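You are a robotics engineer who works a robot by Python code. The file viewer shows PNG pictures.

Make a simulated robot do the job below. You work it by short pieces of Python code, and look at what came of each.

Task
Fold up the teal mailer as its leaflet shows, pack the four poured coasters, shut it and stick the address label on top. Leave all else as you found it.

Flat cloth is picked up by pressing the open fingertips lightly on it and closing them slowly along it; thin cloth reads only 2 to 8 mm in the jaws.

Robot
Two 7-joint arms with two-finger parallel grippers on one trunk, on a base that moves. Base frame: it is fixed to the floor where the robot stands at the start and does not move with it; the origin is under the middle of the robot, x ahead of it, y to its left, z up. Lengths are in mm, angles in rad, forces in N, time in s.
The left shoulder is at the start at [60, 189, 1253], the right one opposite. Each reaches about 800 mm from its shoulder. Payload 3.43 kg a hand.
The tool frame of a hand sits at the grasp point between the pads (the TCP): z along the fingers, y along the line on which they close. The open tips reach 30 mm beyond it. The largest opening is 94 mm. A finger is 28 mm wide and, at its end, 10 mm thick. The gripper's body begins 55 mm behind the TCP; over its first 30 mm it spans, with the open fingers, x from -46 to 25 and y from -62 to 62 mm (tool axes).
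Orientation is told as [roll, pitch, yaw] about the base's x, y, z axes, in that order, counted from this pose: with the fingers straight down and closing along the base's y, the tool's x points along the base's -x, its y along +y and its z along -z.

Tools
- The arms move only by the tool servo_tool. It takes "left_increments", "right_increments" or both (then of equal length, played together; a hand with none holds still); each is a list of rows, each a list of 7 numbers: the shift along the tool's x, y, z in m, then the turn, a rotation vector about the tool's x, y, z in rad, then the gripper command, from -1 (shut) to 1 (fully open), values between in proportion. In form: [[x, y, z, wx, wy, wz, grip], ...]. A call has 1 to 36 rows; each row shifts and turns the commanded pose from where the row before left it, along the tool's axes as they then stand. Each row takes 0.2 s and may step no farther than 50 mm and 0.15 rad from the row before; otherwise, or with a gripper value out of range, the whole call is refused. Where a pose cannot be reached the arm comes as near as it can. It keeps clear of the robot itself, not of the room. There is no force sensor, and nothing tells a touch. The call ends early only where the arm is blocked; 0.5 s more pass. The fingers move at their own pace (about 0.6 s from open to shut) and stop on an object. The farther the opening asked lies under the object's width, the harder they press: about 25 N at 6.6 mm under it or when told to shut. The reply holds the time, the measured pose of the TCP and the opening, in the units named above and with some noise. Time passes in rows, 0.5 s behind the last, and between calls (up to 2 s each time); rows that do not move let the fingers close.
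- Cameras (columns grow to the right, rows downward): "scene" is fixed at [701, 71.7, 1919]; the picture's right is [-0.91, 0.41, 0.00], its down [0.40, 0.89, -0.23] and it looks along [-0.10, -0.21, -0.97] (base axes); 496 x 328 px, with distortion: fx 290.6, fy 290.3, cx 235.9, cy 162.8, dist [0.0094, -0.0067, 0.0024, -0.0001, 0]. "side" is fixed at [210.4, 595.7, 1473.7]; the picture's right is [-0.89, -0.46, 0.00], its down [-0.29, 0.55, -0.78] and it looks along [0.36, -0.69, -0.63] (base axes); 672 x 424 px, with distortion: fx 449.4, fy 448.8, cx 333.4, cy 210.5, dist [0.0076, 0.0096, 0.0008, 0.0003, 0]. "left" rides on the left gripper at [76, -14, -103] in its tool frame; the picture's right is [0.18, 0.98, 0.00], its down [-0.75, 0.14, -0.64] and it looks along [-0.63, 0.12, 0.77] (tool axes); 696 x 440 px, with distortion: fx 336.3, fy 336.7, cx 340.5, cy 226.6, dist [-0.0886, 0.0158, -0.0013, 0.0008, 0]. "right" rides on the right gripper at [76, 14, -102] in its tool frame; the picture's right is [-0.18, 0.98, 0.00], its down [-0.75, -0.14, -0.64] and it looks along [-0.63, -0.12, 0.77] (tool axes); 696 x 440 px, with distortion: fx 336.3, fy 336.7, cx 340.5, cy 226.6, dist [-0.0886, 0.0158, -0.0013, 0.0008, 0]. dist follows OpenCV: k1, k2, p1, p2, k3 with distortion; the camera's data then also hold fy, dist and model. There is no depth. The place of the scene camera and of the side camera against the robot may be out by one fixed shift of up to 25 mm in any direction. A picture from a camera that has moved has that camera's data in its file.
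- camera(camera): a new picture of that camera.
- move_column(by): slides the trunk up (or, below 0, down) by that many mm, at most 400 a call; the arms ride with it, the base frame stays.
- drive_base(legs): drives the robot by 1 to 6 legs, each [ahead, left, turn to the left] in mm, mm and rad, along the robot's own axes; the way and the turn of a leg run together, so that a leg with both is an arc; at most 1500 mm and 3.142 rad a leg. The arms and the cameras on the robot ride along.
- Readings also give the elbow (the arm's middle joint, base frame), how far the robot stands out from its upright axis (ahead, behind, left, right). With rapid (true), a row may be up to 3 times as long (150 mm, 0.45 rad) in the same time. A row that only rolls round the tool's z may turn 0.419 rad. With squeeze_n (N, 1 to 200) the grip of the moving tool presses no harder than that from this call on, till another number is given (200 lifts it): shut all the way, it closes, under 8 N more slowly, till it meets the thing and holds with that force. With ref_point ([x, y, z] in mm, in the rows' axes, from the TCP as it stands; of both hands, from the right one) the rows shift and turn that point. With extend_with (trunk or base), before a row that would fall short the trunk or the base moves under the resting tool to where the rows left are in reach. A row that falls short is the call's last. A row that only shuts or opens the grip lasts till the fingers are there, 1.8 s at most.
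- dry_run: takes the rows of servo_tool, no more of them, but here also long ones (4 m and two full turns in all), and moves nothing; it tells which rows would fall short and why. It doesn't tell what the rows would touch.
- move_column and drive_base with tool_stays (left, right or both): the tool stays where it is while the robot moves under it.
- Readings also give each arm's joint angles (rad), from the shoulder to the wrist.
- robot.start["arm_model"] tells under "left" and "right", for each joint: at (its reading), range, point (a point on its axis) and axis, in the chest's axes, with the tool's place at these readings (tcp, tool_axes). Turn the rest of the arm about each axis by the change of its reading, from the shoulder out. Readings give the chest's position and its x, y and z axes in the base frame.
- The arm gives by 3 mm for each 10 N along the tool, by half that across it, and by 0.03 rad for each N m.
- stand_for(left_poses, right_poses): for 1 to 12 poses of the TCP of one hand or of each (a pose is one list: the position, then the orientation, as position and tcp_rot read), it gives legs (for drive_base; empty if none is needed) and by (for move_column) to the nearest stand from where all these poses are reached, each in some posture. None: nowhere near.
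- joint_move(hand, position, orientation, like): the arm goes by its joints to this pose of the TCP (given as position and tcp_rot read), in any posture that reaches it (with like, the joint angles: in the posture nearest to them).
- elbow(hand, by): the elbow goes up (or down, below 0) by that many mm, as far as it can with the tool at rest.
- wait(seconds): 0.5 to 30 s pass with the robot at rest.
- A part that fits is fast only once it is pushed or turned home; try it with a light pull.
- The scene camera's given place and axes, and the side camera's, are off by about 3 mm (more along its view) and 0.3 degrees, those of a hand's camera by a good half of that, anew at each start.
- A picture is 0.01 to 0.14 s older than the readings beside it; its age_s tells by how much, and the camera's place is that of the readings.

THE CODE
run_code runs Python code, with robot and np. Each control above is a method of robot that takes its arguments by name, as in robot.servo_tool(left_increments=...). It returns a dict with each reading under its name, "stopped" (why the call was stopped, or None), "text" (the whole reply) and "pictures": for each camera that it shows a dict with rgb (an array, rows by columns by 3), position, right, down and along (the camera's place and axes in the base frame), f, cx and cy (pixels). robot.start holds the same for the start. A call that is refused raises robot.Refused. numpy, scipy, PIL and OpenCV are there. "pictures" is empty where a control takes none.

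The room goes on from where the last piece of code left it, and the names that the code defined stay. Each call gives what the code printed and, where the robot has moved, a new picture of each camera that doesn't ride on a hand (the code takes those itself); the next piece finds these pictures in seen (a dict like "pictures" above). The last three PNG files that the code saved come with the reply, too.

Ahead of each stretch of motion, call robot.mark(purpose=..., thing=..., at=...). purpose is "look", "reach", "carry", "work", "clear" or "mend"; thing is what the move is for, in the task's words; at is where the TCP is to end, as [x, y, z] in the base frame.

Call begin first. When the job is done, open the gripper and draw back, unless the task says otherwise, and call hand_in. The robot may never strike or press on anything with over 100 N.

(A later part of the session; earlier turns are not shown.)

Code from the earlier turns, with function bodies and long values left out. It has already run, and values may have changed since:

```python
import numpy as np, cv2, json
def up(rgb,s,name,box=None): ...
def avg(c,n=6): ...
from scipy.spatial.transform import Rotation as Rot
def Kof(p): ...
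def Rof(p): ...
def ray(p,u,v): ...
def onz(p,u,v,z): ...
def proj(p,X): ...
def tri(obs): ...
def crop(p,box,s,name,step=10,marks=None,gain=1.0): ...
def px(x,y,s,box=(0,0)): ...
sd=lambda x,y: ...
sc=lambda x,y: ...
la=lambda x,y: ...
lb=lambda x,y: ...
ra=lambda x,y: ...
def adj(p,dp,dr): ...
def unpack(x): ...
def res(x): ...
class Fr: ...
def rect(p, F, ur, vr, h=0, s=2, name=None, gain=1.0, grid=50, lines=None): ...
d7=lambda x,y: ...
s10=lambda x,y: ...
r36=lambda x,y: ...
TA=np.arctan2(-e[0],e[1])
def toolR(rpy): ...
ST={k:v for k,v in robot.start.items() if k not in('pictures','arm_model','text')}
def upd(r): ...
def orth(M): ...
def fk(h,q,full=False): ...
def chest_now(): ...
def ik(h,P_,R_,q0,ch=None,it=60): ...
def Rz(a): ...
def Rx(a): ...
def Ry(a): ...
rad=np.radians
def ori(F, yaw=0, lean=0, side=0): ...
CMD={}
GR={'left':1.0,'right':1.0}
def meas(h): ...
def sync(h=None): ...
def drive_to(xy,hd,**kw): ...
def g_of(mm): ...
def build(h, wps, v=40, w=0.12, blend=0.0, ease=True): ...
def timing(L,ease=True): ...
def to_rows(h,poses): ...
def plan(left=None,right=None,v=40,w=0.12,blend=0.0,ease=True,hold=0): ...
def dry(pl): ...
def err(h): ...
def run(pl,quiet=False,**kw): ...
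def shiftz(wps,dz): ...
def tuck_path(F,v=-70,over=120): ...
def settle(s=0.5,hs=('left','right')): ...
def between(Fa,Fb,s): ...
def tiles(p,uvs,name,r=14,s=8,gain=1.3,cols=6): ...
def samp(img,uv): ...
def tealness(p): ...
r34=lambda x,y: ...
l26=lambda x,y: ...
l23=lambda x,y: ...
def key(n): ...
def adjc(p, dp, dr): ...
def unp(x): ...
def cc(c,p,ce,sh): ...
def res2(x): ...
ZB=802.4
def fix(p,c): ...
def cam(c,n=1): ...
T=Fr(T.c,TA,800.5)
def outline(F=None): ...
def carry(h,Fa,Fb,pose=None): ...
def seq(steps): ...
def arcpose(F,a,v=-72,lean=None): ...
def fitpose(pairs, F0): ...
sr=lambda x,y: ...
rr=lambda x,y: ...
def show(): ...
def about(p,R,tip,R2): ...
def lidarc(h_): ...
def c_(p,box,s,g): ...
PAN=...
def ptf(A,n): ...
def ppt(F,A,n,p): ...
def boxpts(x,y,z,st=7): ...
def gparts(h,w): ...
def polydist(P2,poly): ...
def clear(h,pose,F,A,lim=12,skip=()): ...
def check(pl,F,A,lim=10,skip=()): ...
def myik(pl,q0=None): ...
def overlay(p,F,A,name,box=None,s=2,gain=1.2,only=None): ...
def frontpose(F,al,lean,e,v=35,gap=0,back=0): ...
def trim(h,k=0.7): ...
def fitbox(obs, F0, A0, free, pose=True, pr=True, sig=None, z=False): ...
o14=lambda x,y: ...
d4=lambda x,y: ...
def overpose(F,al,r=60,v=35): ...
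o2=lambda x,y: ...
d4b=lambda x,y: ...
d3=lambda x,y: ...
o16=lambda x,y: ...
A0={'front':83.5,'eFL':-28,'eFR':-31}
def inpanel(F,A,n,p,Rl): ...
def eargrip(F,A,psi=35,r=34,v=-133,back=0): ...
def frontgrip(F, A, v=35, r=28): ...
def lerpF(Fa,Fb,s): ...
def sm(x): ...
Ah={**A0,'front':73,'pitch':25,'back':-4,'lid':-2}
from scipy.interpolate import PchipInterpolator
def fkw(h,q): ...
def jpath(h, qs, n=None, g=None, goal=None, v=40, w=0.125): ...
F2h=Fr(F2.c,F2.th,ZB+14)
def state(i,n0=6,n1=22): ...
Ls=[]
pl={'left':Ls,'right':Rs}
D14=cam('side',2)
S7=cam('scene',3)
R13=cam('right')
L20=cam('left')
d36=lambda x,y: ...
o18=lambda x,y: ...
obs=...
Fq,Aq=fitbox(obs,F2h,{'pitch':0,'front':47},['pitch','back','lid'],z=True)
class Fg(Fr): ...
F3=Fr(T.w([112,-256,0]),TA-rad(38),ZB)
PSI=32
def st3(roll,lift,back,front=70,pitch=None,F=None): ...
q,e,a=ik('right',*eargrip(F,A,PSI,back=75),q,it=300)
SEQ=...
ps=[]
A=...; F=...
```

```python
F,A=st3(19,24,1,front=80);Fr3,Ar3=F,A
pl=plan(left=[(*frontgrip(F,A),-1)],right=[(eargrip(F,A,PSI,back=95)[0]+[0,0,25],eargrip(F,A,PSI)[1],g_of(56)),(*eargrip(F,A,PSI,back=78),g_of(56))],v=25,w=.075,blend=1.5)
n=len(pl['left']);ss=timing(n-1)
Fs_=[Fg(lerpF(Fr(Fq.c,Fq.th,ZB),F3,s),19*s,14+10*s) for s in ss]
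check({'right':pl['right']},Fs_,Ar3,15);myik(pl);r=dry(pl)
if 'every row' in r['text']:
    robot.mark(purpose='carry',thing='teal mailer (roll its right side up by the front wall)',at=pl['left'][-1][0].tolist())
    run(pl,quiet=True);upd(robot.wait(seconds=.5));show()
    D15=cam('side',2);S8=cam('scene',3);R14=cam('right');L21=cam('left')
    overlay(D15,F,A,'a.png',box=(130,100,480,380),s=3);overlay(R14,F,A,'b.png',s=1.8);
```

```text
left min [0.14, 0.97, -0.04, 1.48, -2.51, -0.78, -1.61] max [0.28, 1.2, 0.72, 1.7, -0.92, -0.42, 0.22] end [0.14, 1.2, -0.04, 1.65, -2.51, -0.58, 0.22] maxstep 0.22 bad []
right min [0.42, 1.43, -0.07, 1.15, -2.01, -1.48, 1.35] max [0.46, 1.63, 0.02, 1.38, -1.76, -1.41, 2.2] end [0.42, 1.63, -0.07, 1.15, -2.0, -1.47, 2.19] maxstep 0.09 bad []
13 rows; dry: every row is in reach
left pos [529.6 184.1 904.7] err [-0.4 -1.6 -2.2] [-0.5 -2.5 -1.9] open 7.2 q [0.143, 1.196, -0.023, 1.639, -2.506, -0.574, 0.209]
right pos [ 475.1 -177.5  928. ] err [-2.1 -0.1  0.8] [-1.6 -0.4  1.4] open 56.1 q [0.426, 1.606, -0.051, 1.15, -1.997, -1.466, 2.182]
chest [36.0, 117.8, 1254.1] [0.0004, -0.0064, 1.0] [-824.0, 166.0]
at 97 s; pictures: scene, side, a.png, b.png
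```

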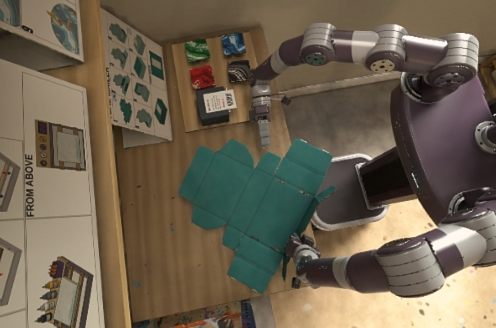

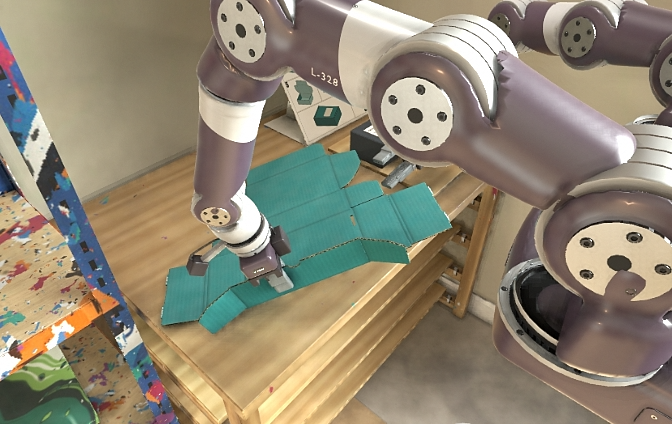

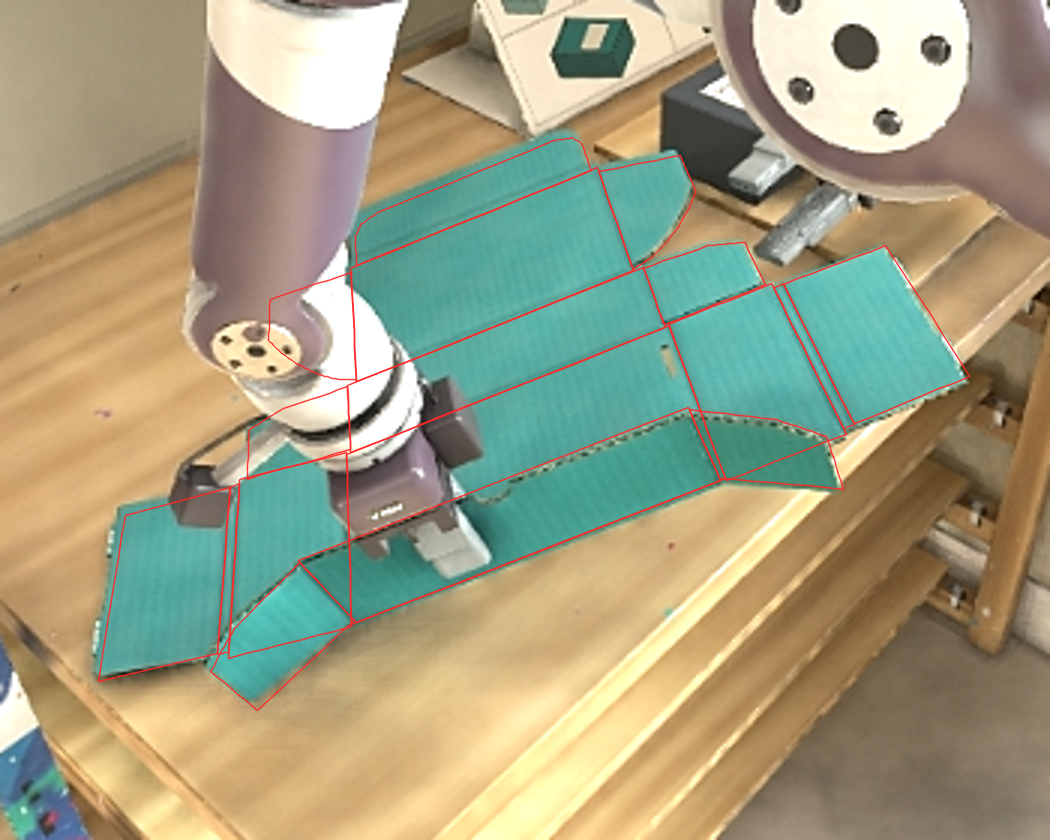

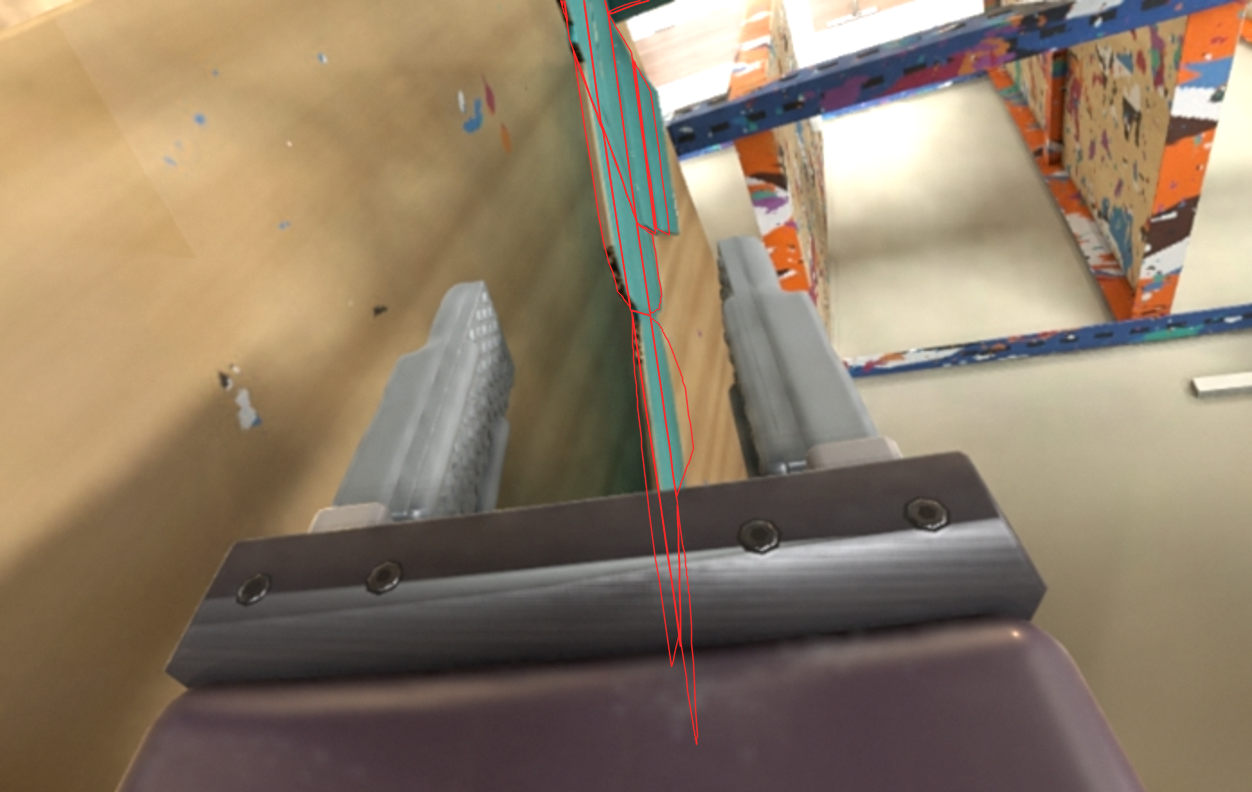

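```python
def eg(F,A,back=0): return eargrip(F,A,PSI,r=35,v=-131,back=back)
F4=Fr(T.w([44,-300,0]),TA,ZB)
TAB=np.array([(19,24,1,0),(19,24,9,0),(18,23,18,0),(16,21,27,.02),(13,18,36,.06),(10,15,45,.14),(7.5,12,54,.26),(5.5,9,62,.42),(4,7,70,.6),(2.5,5,77,.78),(1,2.5,82,.92),(0,0,86,1)])
fT=PchipInterpolator(np.linspace(0,1,len(TAB)),TAB)
sts=[st3(*fT(s)[:3],front=80,F=lerpF(F3,F4,fT(s)[3])) for s in timing(19)]
pl2={'left':[(*frontgrip(F,A),-1.) for F,A in sts],'right':[(*eg(F,A),-1.) for F,A in sts]}
trim('right',.5)
pl=plan(right=[(*eg(Fr3,Ar3,back=8),g_of(40)),(*eg(Fr3,Ar3),g_of(30),10)],v=22);pl['right']+=[(*eg(Fr3,Ar3),-1.)]*2
robot.mark(purpose='reach',thing='teal mailer back wall (pinch its ear)',at=pl['right'][-1][0].tolist())
run(pl,quiet=True);show()
check({'right':pl2['right']},[s[0] for s in sts],[s[1] for s in sts],14,skip=('eBR','back'));myik(pl2);dry(pl2)
print(max(np.linalg.norm(x[3:6]) for h in pl2 for x in to_rows(h,pl2[h])),max(np.linalg.norm(x[:3]) for h in pl2 for x in to_rows(h,pl2[h])))
R15=cam('right');D16=cam('side');overlay(D16,Fr3,Ar3,'a.png',box=(280,120,480,280),s=4);
```

```text
left pos [530.9 183.8 905.1] err [ 0.9 -1.9 -1.8] [-2.8  3.4 -0.6] open 7.2 q [0.145, 1.201, -0.026, 1.63, -2.517, -0.585, 0.222]
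right pos [ 504.7 -106.1  906.5] err [ 1.8 -0.6  0.4] [ 3.  -2.2  3.4] open 6.5 q [0.26, 1.639, -0.019, 1.138, -1.841, -1.393, 2.154]
chest [36.0, 118.0, 1254.1] [0.0004, -0.0062, 1.0] [-824.0, 166.0]
right 18 {'cam/table': 13.5}
right 19 {'cam/table': 11.0}
left min [-0.44, 0.27, -0.02, 1.03, -2.51, -0.58, -0.67] max [0.14, 1.19, 1.63, 1.78, -0.73, 0.08, 0.22] end [-0.44, 0.29, 1.63, 1.03, -1.08, 0.08, -0.06] maxstep 0.33 bad []
right min [0.21, 1.45, -0.01, 0.98, -2.07, -1.37, 0.58] max [0.26, 1.66, 0.08, 1.31, -1.85, -1.08, 2.12] end [0.22, 1.66, 0.02, 0.98, -2.07, -1.19, 0.58] maxstep 0.12 bad []
20 rows; dry: every row is in reach
0.1143567658520904 0.016158267318473443
at 99 s; pictures: scene, side, a.png
```

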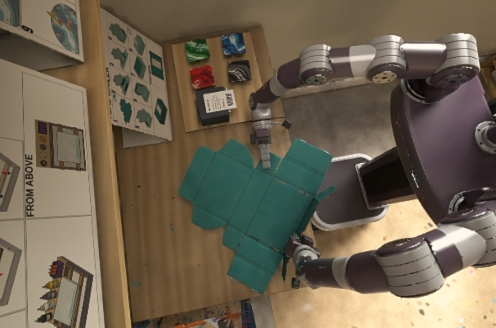

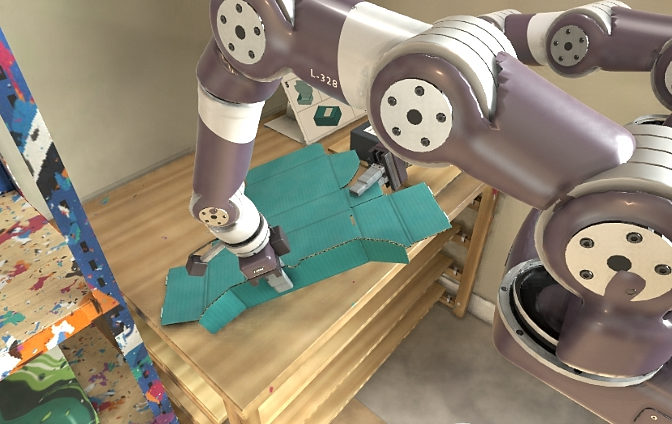

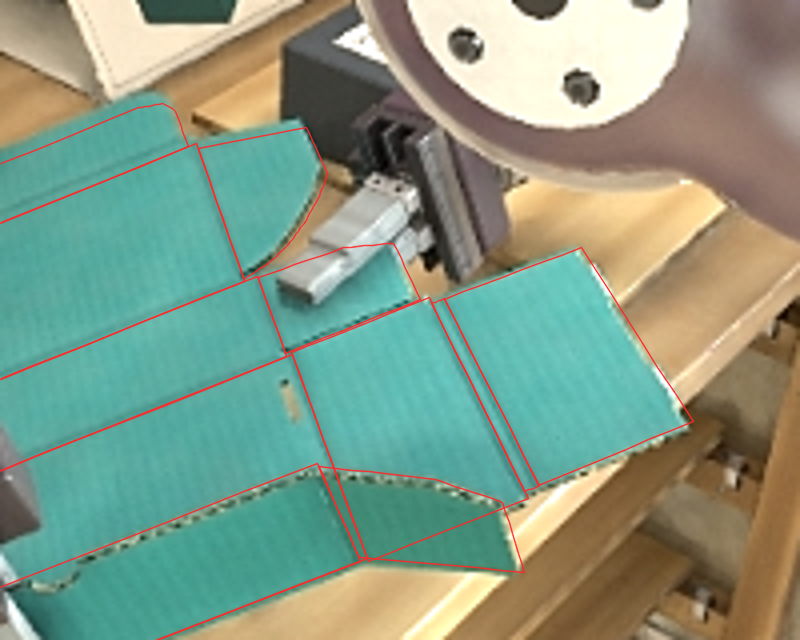

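```python
sts=[st3(*fT(s)[:3],front=80-18*sm(s*1.3),F=lerpF(F3,F4,fT(s)[3])) for s in timing(19)]
pl2={'left':[(*frontgrip(F,A),-1.) for F,A in sts],'right':[(*eg(F,A),-1.) for F,A in sts]}
myik(pl2);print([round(float(ppt(F,A,'eFL',PAN['eFL'][3])[:,2].min()-ZB)) for F,A in sts]);r=dry(pl2)
if 'every row' in r['text']:
    robot.mark(purpose='work',thing='teal mailer back wall (fold up)',at=pl2['right'][-1][0].tolist())
    run(pl2,quiet=True);upd(robot.wait(seconds=.5));show();F,A=sts[-1]
    D17=cam('side',2);S9=cam('scene',3);R16=cam('right');L22=cam('left')
    overlay(D17,F,A,'a.png',box=(150,100,520,400),s=3);overlay(S9,F,A,'b.png',box=(170,100,370,320),s=4.5,gain=1.4);
```

```text
left min [-0.6, 0.68, -0.02, 1.64, -2.51, -0.79, -1.51] max [0.16, 1.19, 1.08, 1.76, 0.39, -0.36, 0.22] end [-0.6, 0.73, 1.07, 1.66, 0.39, -0.77, -1.31] maxstep 0.31 bad []
right min [0.21, 1.45, -0.01, 0.98, -2.07, -1.37, 0.58] max [0.26, 1.66, 0.08, 1.31, -1.85, -1.08, 2.12] end [0.22, 1.66, 0.02, 0.98, -2.07, -1.19, 0.58] maxstep 0.12 bad []
[3, 3, 2, 1, 1, 0, -2, -3, -4, -5, -6, -8, -9, -10, -10, -11, -11, -12, -13, -13]
20 rows; dry: every row is in reach
left pos [367.3 115.  854.4] err [-0.4  0.   1.7] [-5.4  3.1 -2.8] open 7.2 q [-0.593, 0.777, 0.997, 1.712, 0.365, -0.796, -1.288]
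right pos [ 502.5 -114.3  855.7] err [-0.2 -0.3  2.9] [-13.8   7.2   1. ] open 6.6 q [0.211, 1.632, 0.047, 0.977, -2.075, -1.178, 0.595]
chest [35.4, 117.6, 1253.3] [-0.0003, -0.006, 1.0] [-824.0, 166.0]
at 104 s; pictures: scene, side, a.png, b.png
```

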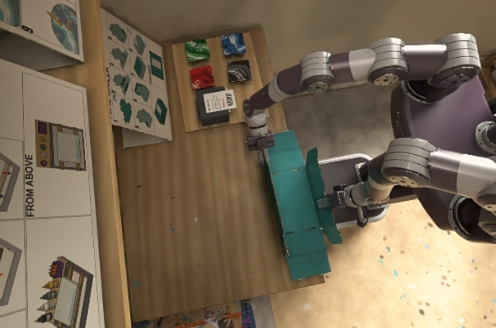

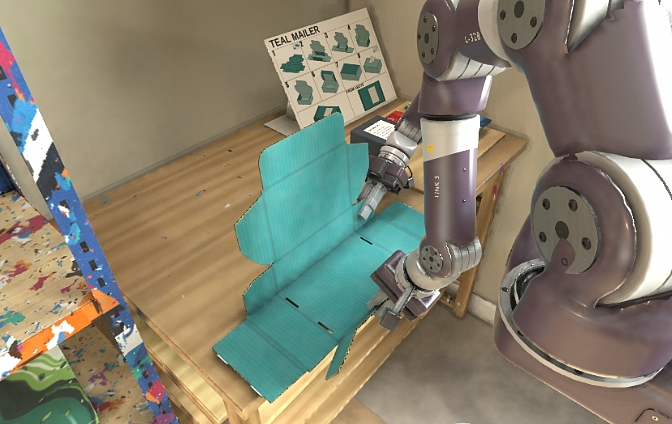

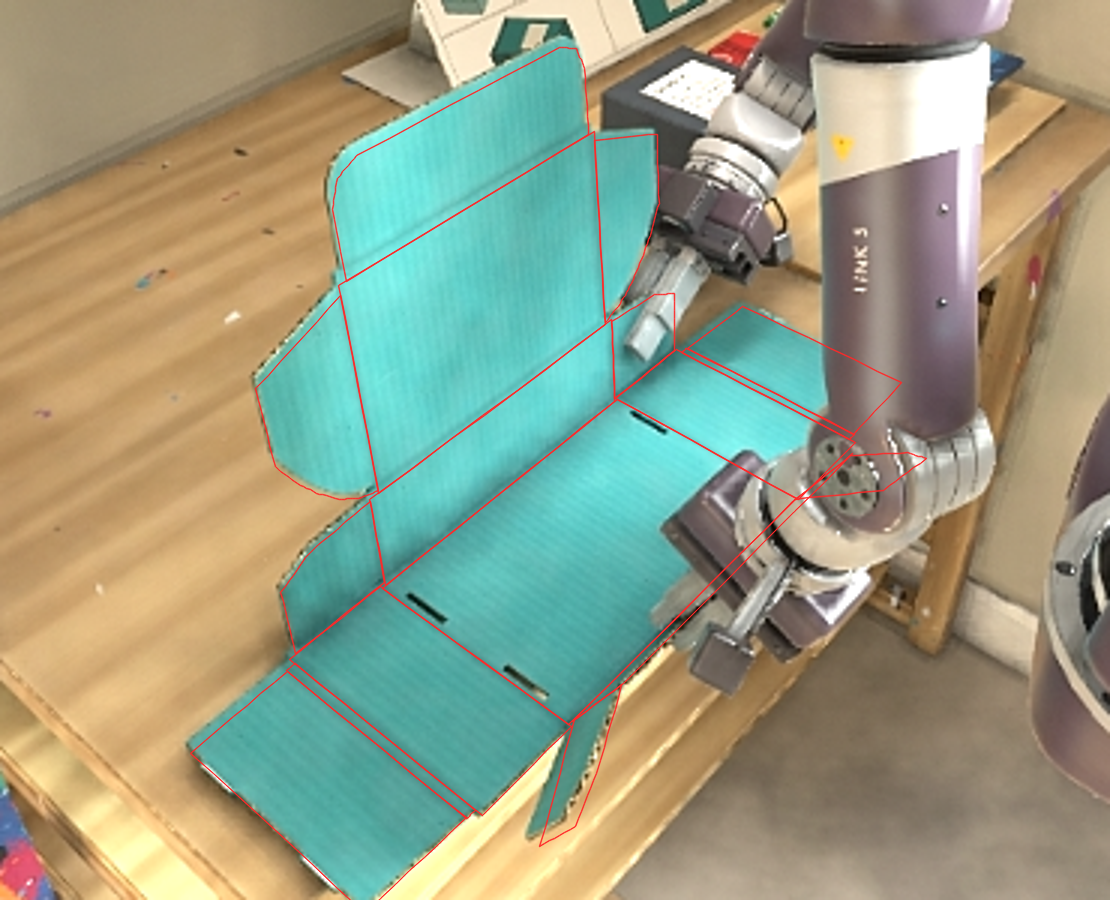

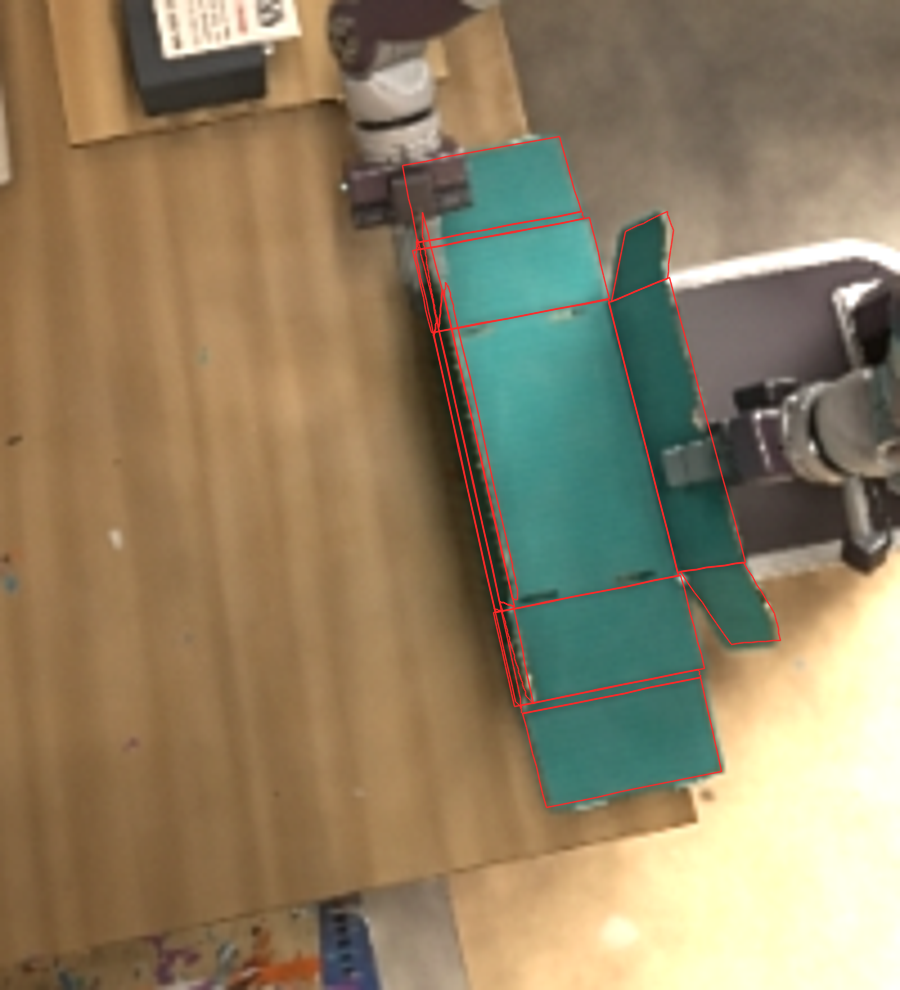

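```python
F4=Fr(F4.w([1,0,0]),F4.th,ZB)
An={**A0,'front':70,'back':86}
p,R=CMD['left'];RV=ori(F4,-90,0)
plL=plan(left=[(p,R,g_of(45)),(p-R[:,2]*60,R,g_of(60)),(F4.w([-70,130,135]),ori(F4,-90,14)),(F4.w([12,243,100]),RV),(F4.w([15,243,36]),RV),(F4.w([15,243,26.5]),RV,None,6)],v=40,blend=1)
check(plL,F4,An,12,skip=('iL','table'));myik(plL);r=dry(plL)
F4r=Fr(F4.w([-1,0,0]),F4.th,ZB+1.5)
up_=[(*eg(F4r,{'back':b}),-1.) for b in 86+54*timing(8)];dn_=[(*eg(F4r,{'back':b}),-1.) for b in 140-66*timing(9)]
plR={'right':up_+dn_};myik(plR);r2=dry(plR)
if 'every row' in r['text']:
    robot.mark(purpose='reach',thing='teal mailer (hold the left side flap)',at=plL['left'][-1][0].tolist())
    run(plL,quiet=True);show()
    if 'every row' in r2['text']:
        robot.mark(purpose='work',thing='teal mailer back wall (overbend so that it stands)',at=up_[-1][0].tolist())
        run({'right':up_},quiet=True);show();D18=cam('side');S10=cam('scene')
        overlay(D18,F4,{**A0,'front':72,'back':140},'a.png',box=(150,100,520,400),s=3);overlay(S10,F4,{**A0,'front':72,'back':140},'b.png',box=(170,100,370,320),s=4.5,gain=1.4);
```

```text
left 0 {'f+/front': -0.9, 'f-/front': 10.8}
left 1 {'f+/front': 8.9}
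left min [-0.63, 0.49, -0.2, 1.71, -0.51, -0.8, -1.89] max [0.24, 1.43, 1.0, 2.07, 0.39, 0.18, -1.22] end [0.24, 1.43, -0.19, 1.75, 0.04, 0.16, -1.85] maxstep 0.7 bad []
14 rows; dry: left hand would fall short: row 10 (row 10: the arm can't take that pose from this posture; short by 30.0 mm and 0.052 rad; another posture of the arm reaches the last pose; with extend_with the robot looks for a place from which the rows are in reach)
right min [0.2, 1.45, -0.1, 0.71, -2.19, -1.37, -0.92] max [0.3, 1.85, 0.42, 1.23, -1.44, -1.07, 0.97] end [0.2, 1.85, -0.1, 0.71, -2.19, -1.37, 0.97] maxstep 0.23 bad []
19 rows; dry: every row is in reach
at 104 s; pictures: scene, side
```

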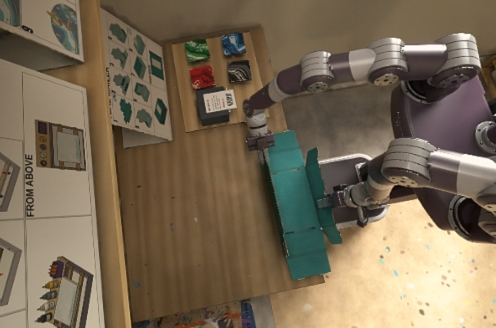

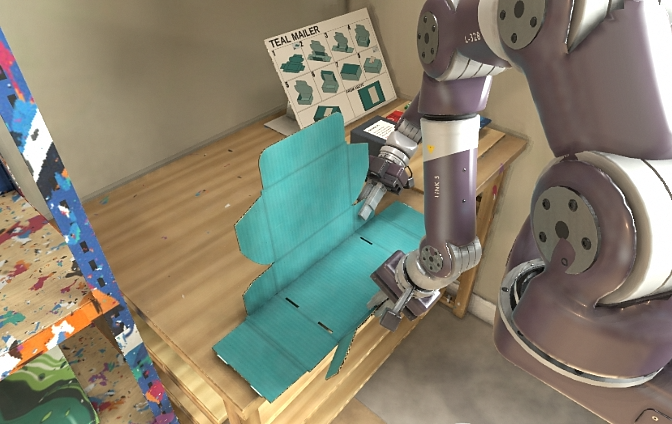

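```python
def chain(h,parts):
    # parts: callables giving lists of poses, each starting where the one before ends
    sv=(CMD[h],GR[h]);out=[]
    try:
        for f in parts:
            ps=f();out+=ps;CMD[h]=ps[-1][:2];GR[h]=ps[-1][2]
    finally: CMD[h],GR[h]=sv
    return out
def qat(h,pose,seed=None):
    q,e,a=ik(h,pose[0],pose[1],ST[h+'_joint angles'] if seed is None else seed,it=300)
    if e>1 or a>.01: print('IK short',h,round(e,1),round(a,3))
    return q
q0=np.array(ST['left_joint angles']);q1=qat('left',(p-R[:,2]*65,R));q3=qat('left',(F4.w([14,243,62]),RV),[.2,1.1,.35,1.5,0,.2,-1.8])
q2=(q1+q3)/2;q2[0]=-.1;q2[1]-=.12;q2[4]=0.05
ps=chain('left',[lambda:[(p,R,g_of(40)),(p,R,g_of(55))],lambda:jpath('left',[q0,q1,q2,q3],g=g_of(60),goal=(F4.w([14,243,62]),RV)),lambda:plan(left=[(F4.w([15,243,36]),RV),(F4.w([15,243,26.5]),RV,None,6)],v=20,ease=False)['left']])
plL={'left':ps};check(plL,F4,An,12,skip=('iL','table'));myik(plL);r=dry(plL);print([F4.l(x[0]).round().tolist() for x in ps[::2]])
if 'every row' in r['text']:
    robot.mark(purpose='reach',thing='teal mailer (hold the left side flap)',at=plL['left'][-1][0].tolist())
    run(plL,quiet=True);show()
    robot.mark(purpose='work',thing='teal mailer back wall (overbend so that it stands)',at=up_[-1][0].tolist())
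    run({'right':up_},quiet=True);show();D18=cam('side');S10=cam('scene')
    overlay(D18,F4,{**A0,'front':72,'back':140},'a.png',box=(150,100,520,400),s=3);overlay(S10,F4,{**A0,'front':72,'back':140},'b.png',box=(170,100,370,320),s=4.5,gain=1.4);
```

```text
rows needed 9.7
left 0 {'f+/front': 8.0}
left 5 {'f-/front': 9.1}
left 9 {'f+/dL': 11.2}
left 10 {'body/dL': 5.3}
left min [-0.69, 0.56, 0.51, 1.31, -0.01, -0.8, -1.83] max [0.24, 1.09, 1.0, 1.92, 0.43, 0.25, -1.25] end [0.24, 1.09, 0.51, 1.31, 0.03, 0.23, -1.83] maxstep 0.15 bad []
16 rows; dry: every row is in reach
[[-105.0, 35.0, 50.0], [-115.0, 33.0, 67.0], [-103.0, 34.0, 105.0], [-34.0, 67.0, 108.0], [16.0, 126.0, 113.0], [30.0, 197.0, 93.0], [14.0, 243.0, 62.0], [15.0, 243.0, 32.0]]
left pos [533.8 288.6 833.5] err [ 0.6 -0.5  4.6] [ 2.5 -2.6  3.2] open 58.9 q [0.243, 1.309, 0.044, 1.623, 0.024, 0.162, -1.831]
right pos [ 501.9 -113.6  855. ] err [-0.8  0.4  2.2] [-6.4  6.8 -2.6] open 6.6 q [0.213, 1.721, -0.113, 1.063, -2.066, -1.178, 0.583]
chest [35.4, 117.8, 1257.2] [-0.0002, -0.0061, 1.0] [-824.0, 166.0]
left pos [535.5 288.  832.3] err [ 2.3 -1.1  3.4] [-3.4 -5.4 -3.8] open 58.9 q [0.241, 1.309, 0.045, 1.623, 0.061, 0.157, -1.871]
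right pos [ 461.  -100.9  838.8] err [-0.2  3.1  1.7] [  4.1  17.  -12.6] open 6.9 q [0.291, 1.59, 0.206, 1.36, -1.405, -1.213, -0.955]
chest [35.7, 117.1, 1257.0] [-0.0007, -0.0054, 1.0] [-826.0, 164.0]
at 111 s; pictures: scene, side, a.png, b.png
```

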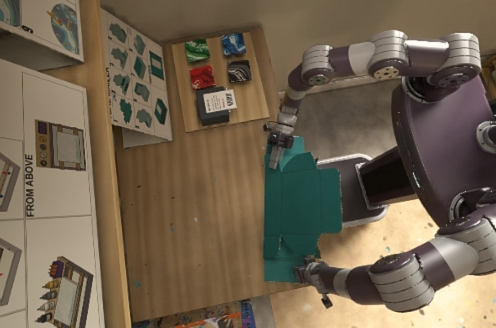

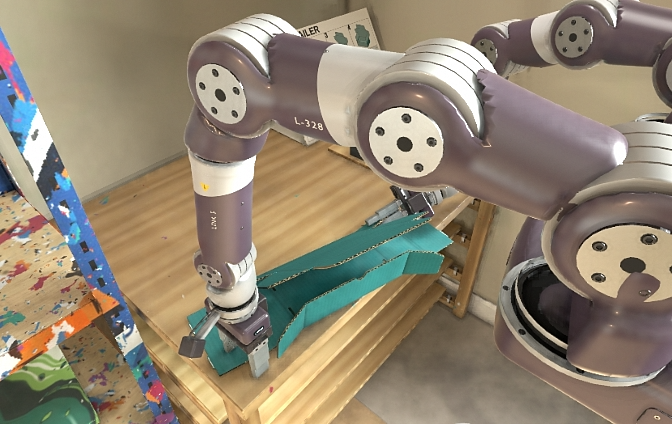

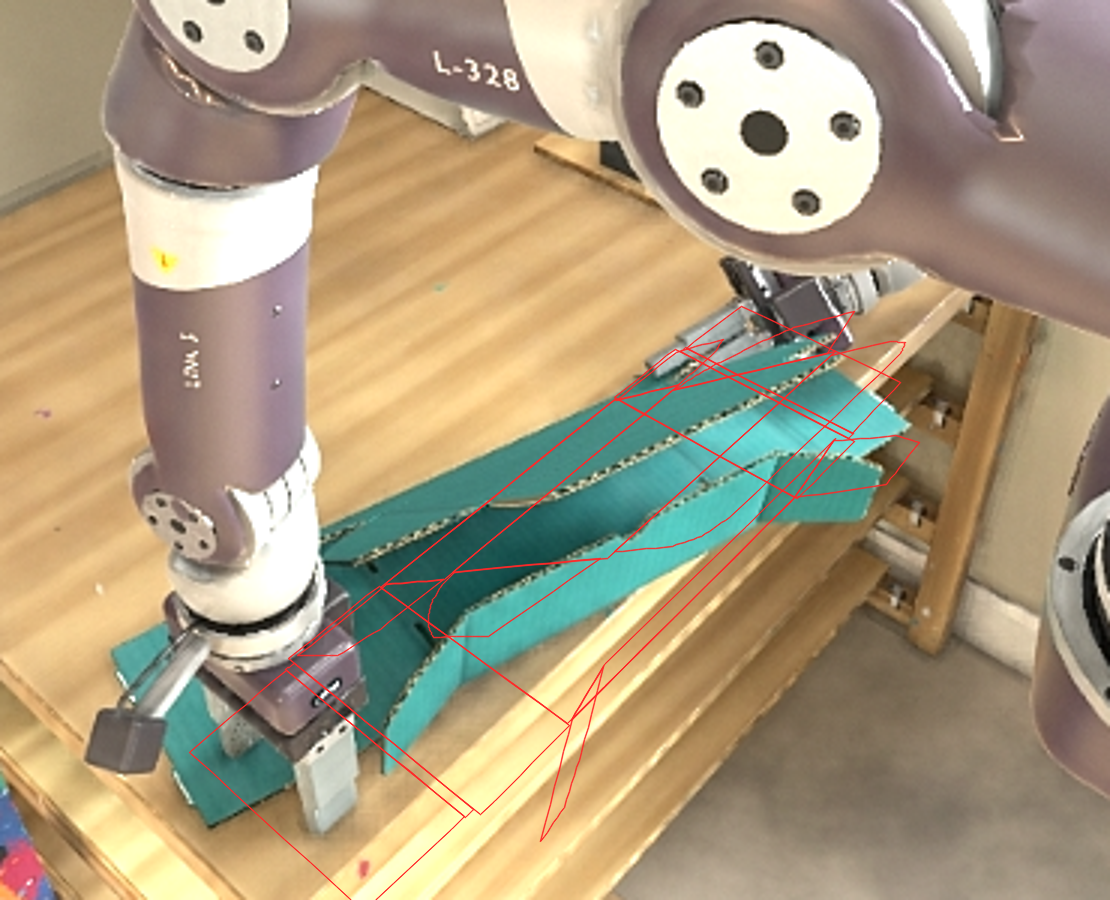

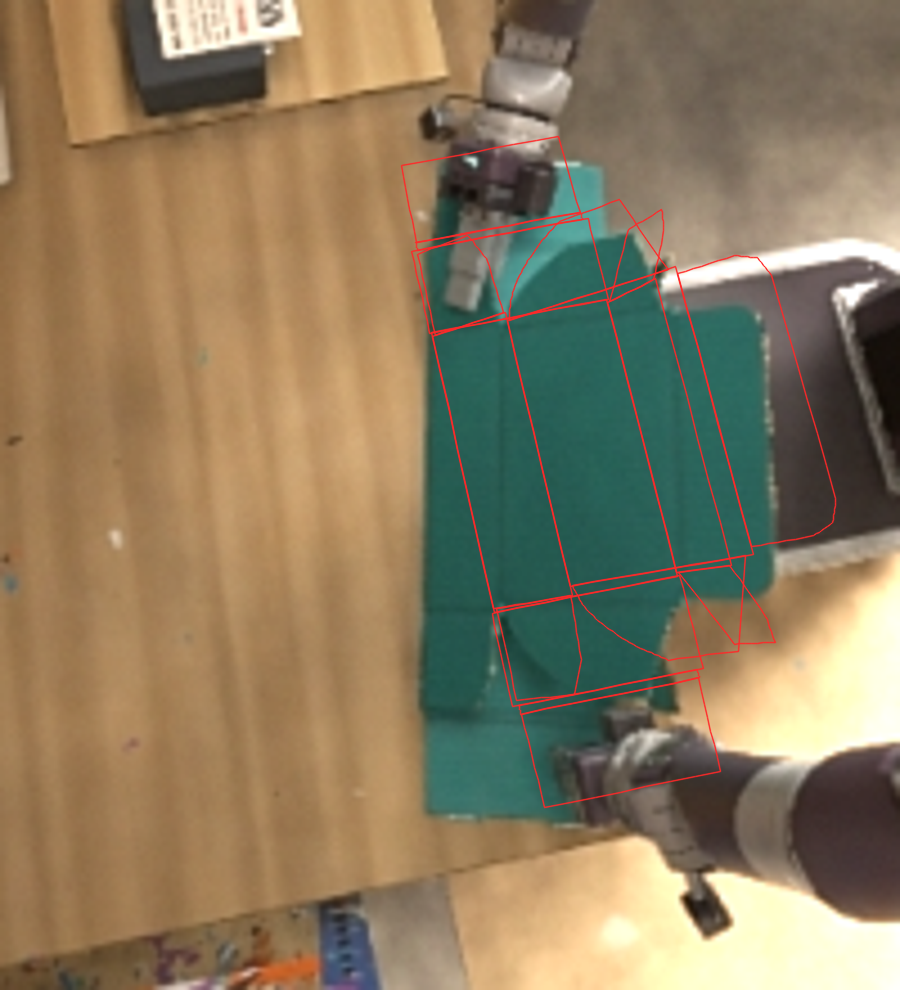

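```python
D18=cam('side',3);S10=cam('scene',4);L23=cam('left');R17=cam('right')
crop(S10,(245,120,360,300),7,'a.png',gain=1.8,step=0);crop(D18,(170,190,470,400),5,'b.png',gain=1.2,step=0);up(L23['rgb'],1.8,'c.png')
```

```text
at 111 s; pictures: a.png, b.png, c.png
```

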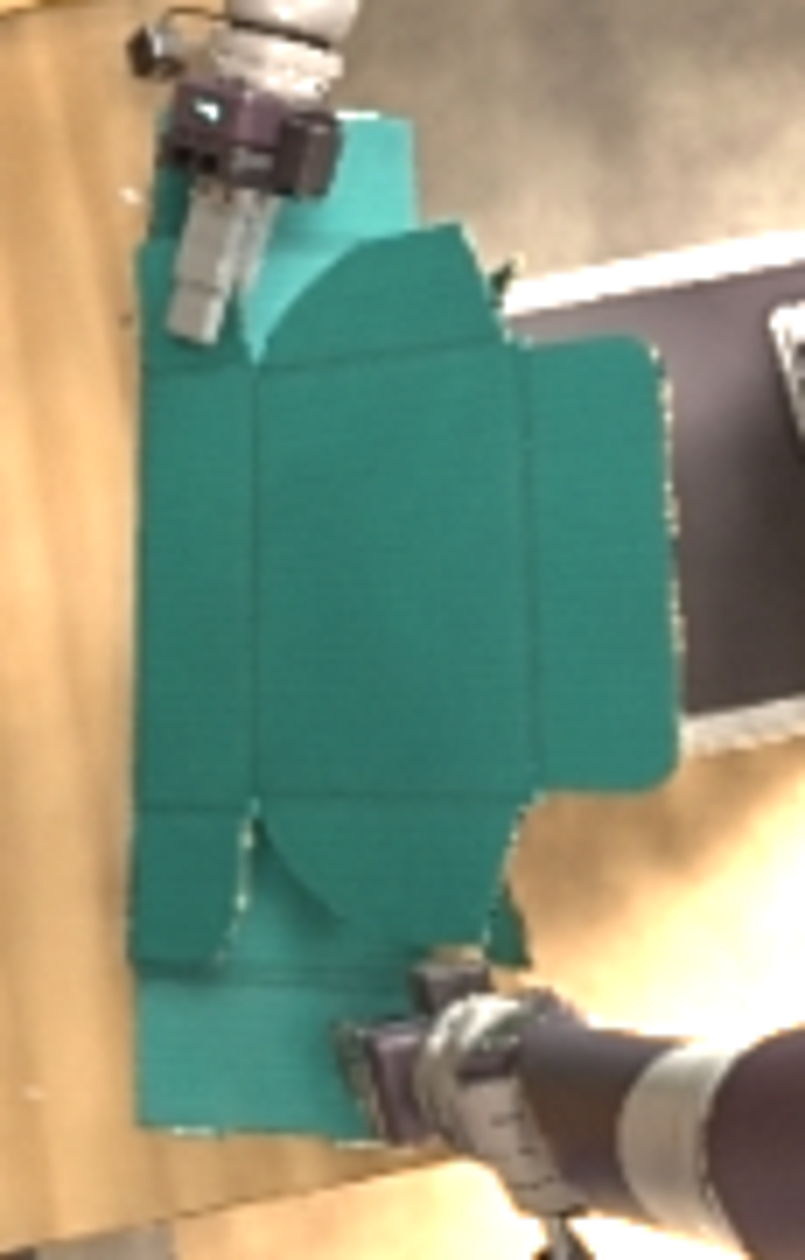

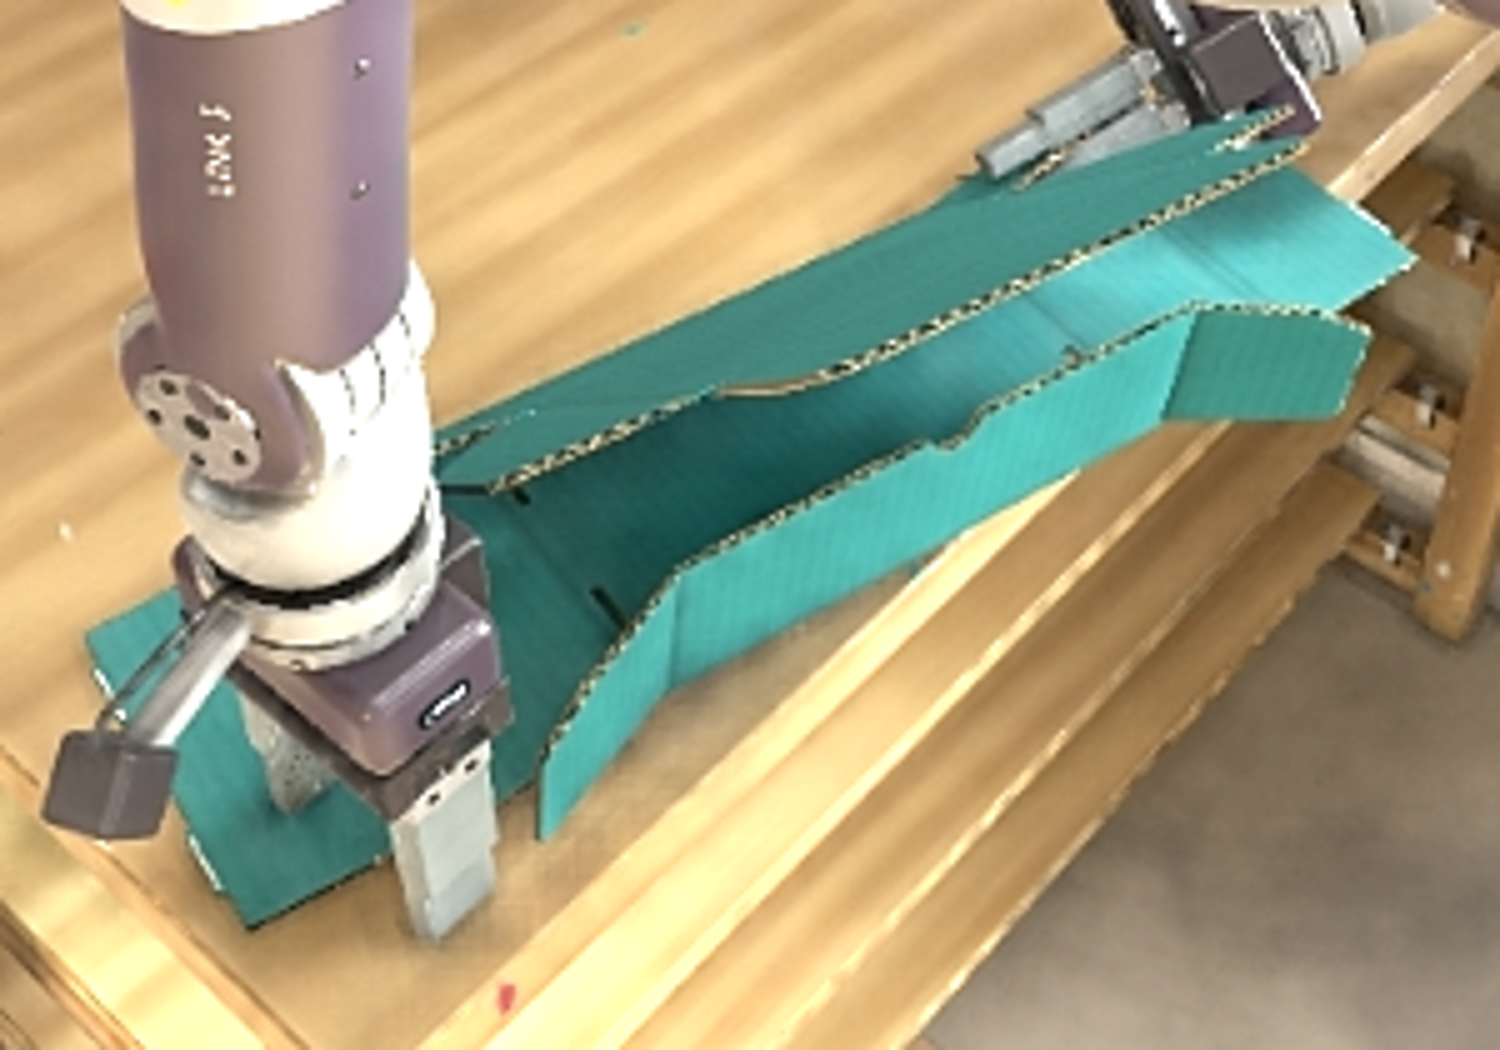

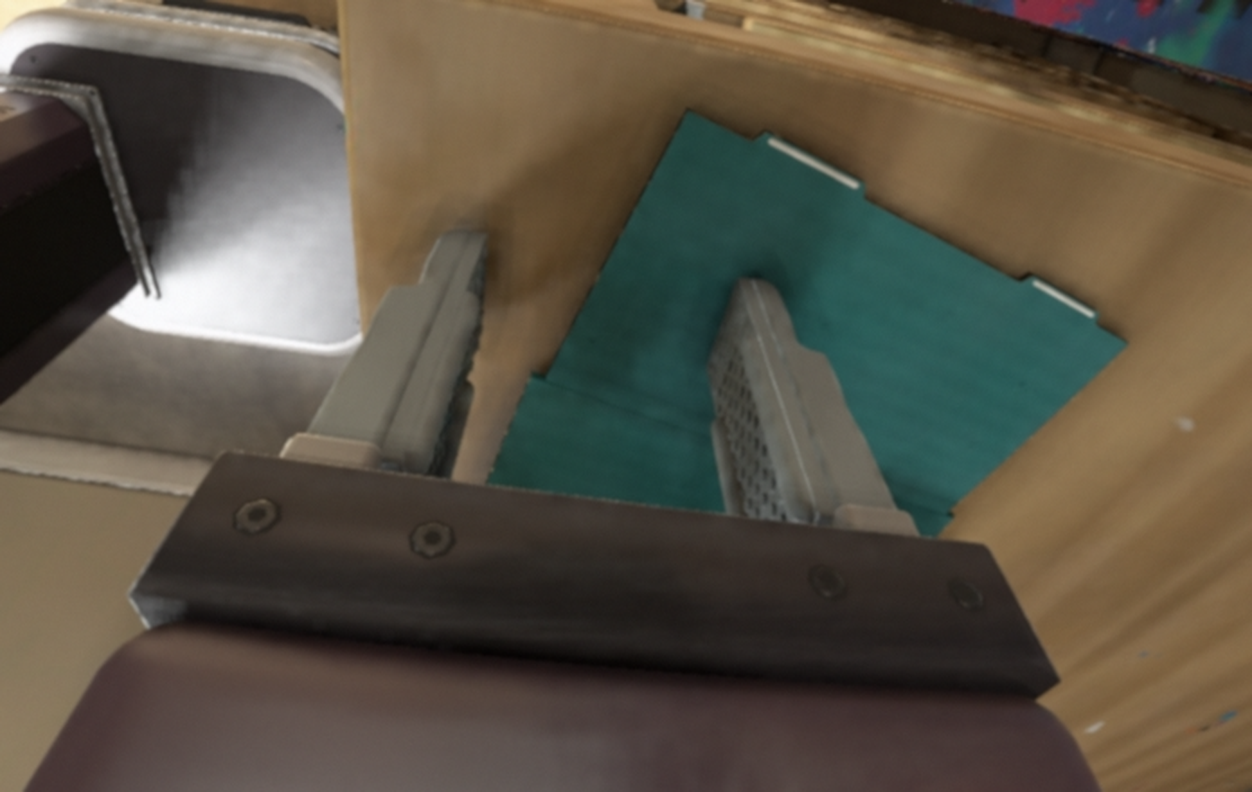

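```python
s7=lambda x,y:px(x,y,7,(245,120)); d5=lambda x,y:px(x,y,5,(170,190))
obs=[(L23,'iL',(-70.5,267.7),o18(688,110)),(L23,'iL',(70.5,267.7),o18(1127,343)),(D18,'iL',(70.5,267.7),d5(85,633)),(D18,'iL',(-70.5,267.7),d5(250,926)),(D18,'iR',(-70.5,-267.7),d5(1414,259)),
(D18,'front',(-76.3,114),d5(670,690)),(D18,'front',(-76.3,-114),d5(1166,421)),(D18,'front',(-149.7,114),d5(681,574)),(D18,'front',(-149.7,-114),d5(1193,308)),(D18,'eFL',(-79.3,186.2),d5(540,841)),(D18,'eFR',(-79.3,-186.2),d5(1340,413)),(D18,'eFR',(-131.2,-186.2),d5(1367,330)),
(S10,'back',(149,-110),s7(256,366)),(S10,'back',(149,110),s7(253,800)),(S10,'lid',(297.3,106.8),s7(540,794)),(S10,'lid',(297.3,-106.8),s7(520,340)),(S10,'back',(76.3,114),s7(135,806)),(S10,'back',(76.3,-114),s7(140,370)),(S10,'dR',(268,-170.3),s7(460,223)),(S10,'iR',(-70.5,-267.7),s7(411,118)),(S10,'iL',(70.5,267.7),s7(139,1125)),(S10,'tuck',((363.5,-80),(363.5,80)),s7(678,600)),(D18,'tuck',((363.5,-80),(363.5,80)),d5(1000,299))]
F5,A5=fitbox(obs,Fr(F4.w([40,0,0]),F4.th-rad(12),ZB),{**A0,'front':75,'back':138},['front','back','lid','tuck','eFL','eFR','dR','oR'])
p,R=meas('right');Re,te=ptf({**A5,'eBR':0},'eBR');print('tool in ear frame',(F5.l(p+R[:,2]*29.5)-te)@Re,np.round(Re.T@F5.R.T@R*100))
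```

```text
shift [-11.6  10.1   0. ] turn -1.46 {'front': 83.3, 'back': 137.6, 'lid': 0.8, 'tuck': -1.2, 'eFL': -19.9, 'eFR': -31.0, 'dR': -3.7, 'oR': -0.1} res [-0.8  3.   1.   1.4 -0.3  0.8  0.1  0.8  1.2  0.  -0.   3.  -1.2  0.2 -1.3  2.1  0.2 -1.8 -1.   3.5  0.1  0.1  0.9 -0.3 -0.1  1.  -0.1  1.3 -0.9  3.1  0.3  1.3 -0.1  0.7  0.4  1.3 -0.2  0.6 -0.2
  0.6  0.1  0.5 -1.3  0.2] T [  75.8 -287.7    1.9] -13.5
tool in ear frame [ 113.5 -132.6   -1.4] [[-92.  -4. -38.]
 [-38. -14.  92.]
 [ -9.  99.  12.]]
at 111 s; pictures: none, as the robot has not moved
```

```python
def rot_about(F,pt,axis,ang,pose):
    c=F.w(pt);R=Rot.from_rotvec(F.R@np.array(axis,float)*rad(ang)).as_matrix();return c+R@(pose[0]-c),R@pose[1]
P0=(CMD['right'][0]+[0,0,1.0],CMD['right'][1])
dn_=[(*rot_about(F5,[76.3,0,0],[0,1,0],a,P0),-1.) for a in 64*timing(9)]
p,R=dn_[-1][:2]
rel=[(p,R,g_of(30)),(p,R,g_of(44))]
ps=dn_+rel
myik({'right':ps});r=dry({'right':ps});print(clear('right',ps[-1],F5,{**A5,'back':73},14,skip=('eBR','back')))
if 'every row' in r['text']:
    robot.mark(purpose='work',thing='teal mailer back wall (let it come back upright, let go)',at=p.tolist())
    run({'right':ps},quiet=True);upd(robot.wait(seconds=1));show()
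    D19=cam('side',2);S11=cam('scene',4);R18=cam('right')
    A={**A5,'back':70};overlay(D19,F5,A,'a.png',box=(150,100,520,400),s=3);overlay(S11,F5,A,'b.png',box=(190,110,350,310),s=5,gain=1.4);overlay(R18,F5,A,'c.png',s=1.6);
```

```text
right min [0.28, 1.6, -0.19, 0.7, -1.99, -1.45, -0.87] max [0.3, 2.01, 0.18, 1.34, -1.46, -1.17, 0.84] end [0.28, 2.01, -0.19, 0.7, -1.99, -1.45, 0.84] maxstep 0.22 bad []
12 rows; dry: every row is in reach
{'cam/iR': 8.6, 'cam/table': -12.2, 'cam/board': 10.3}
left pos [534.4 288.  833. ] err [ 1.2 -1.1  4.1] [-1.9 -7.8  0.2] open 59.4 q [0.243, 1.311, 0.044, 1.621, 0.049, 0.159, -1.859]
right pos [ 506.4 -127.7  849. ] err [ 1.1 -1.2  3.1] [-51.6  23.   -5. ] open 43.7 q [0.272, 1.93, -0.15, 0.77, -2.014, -1.391, 0.827]
chest [33.8, 117.5, 1256.8] [-0.0012, -0.0055, 1.0] [-826.0, 164.0]
at 115 s; pictures: scene, side, a.png, b.png, c.png
```

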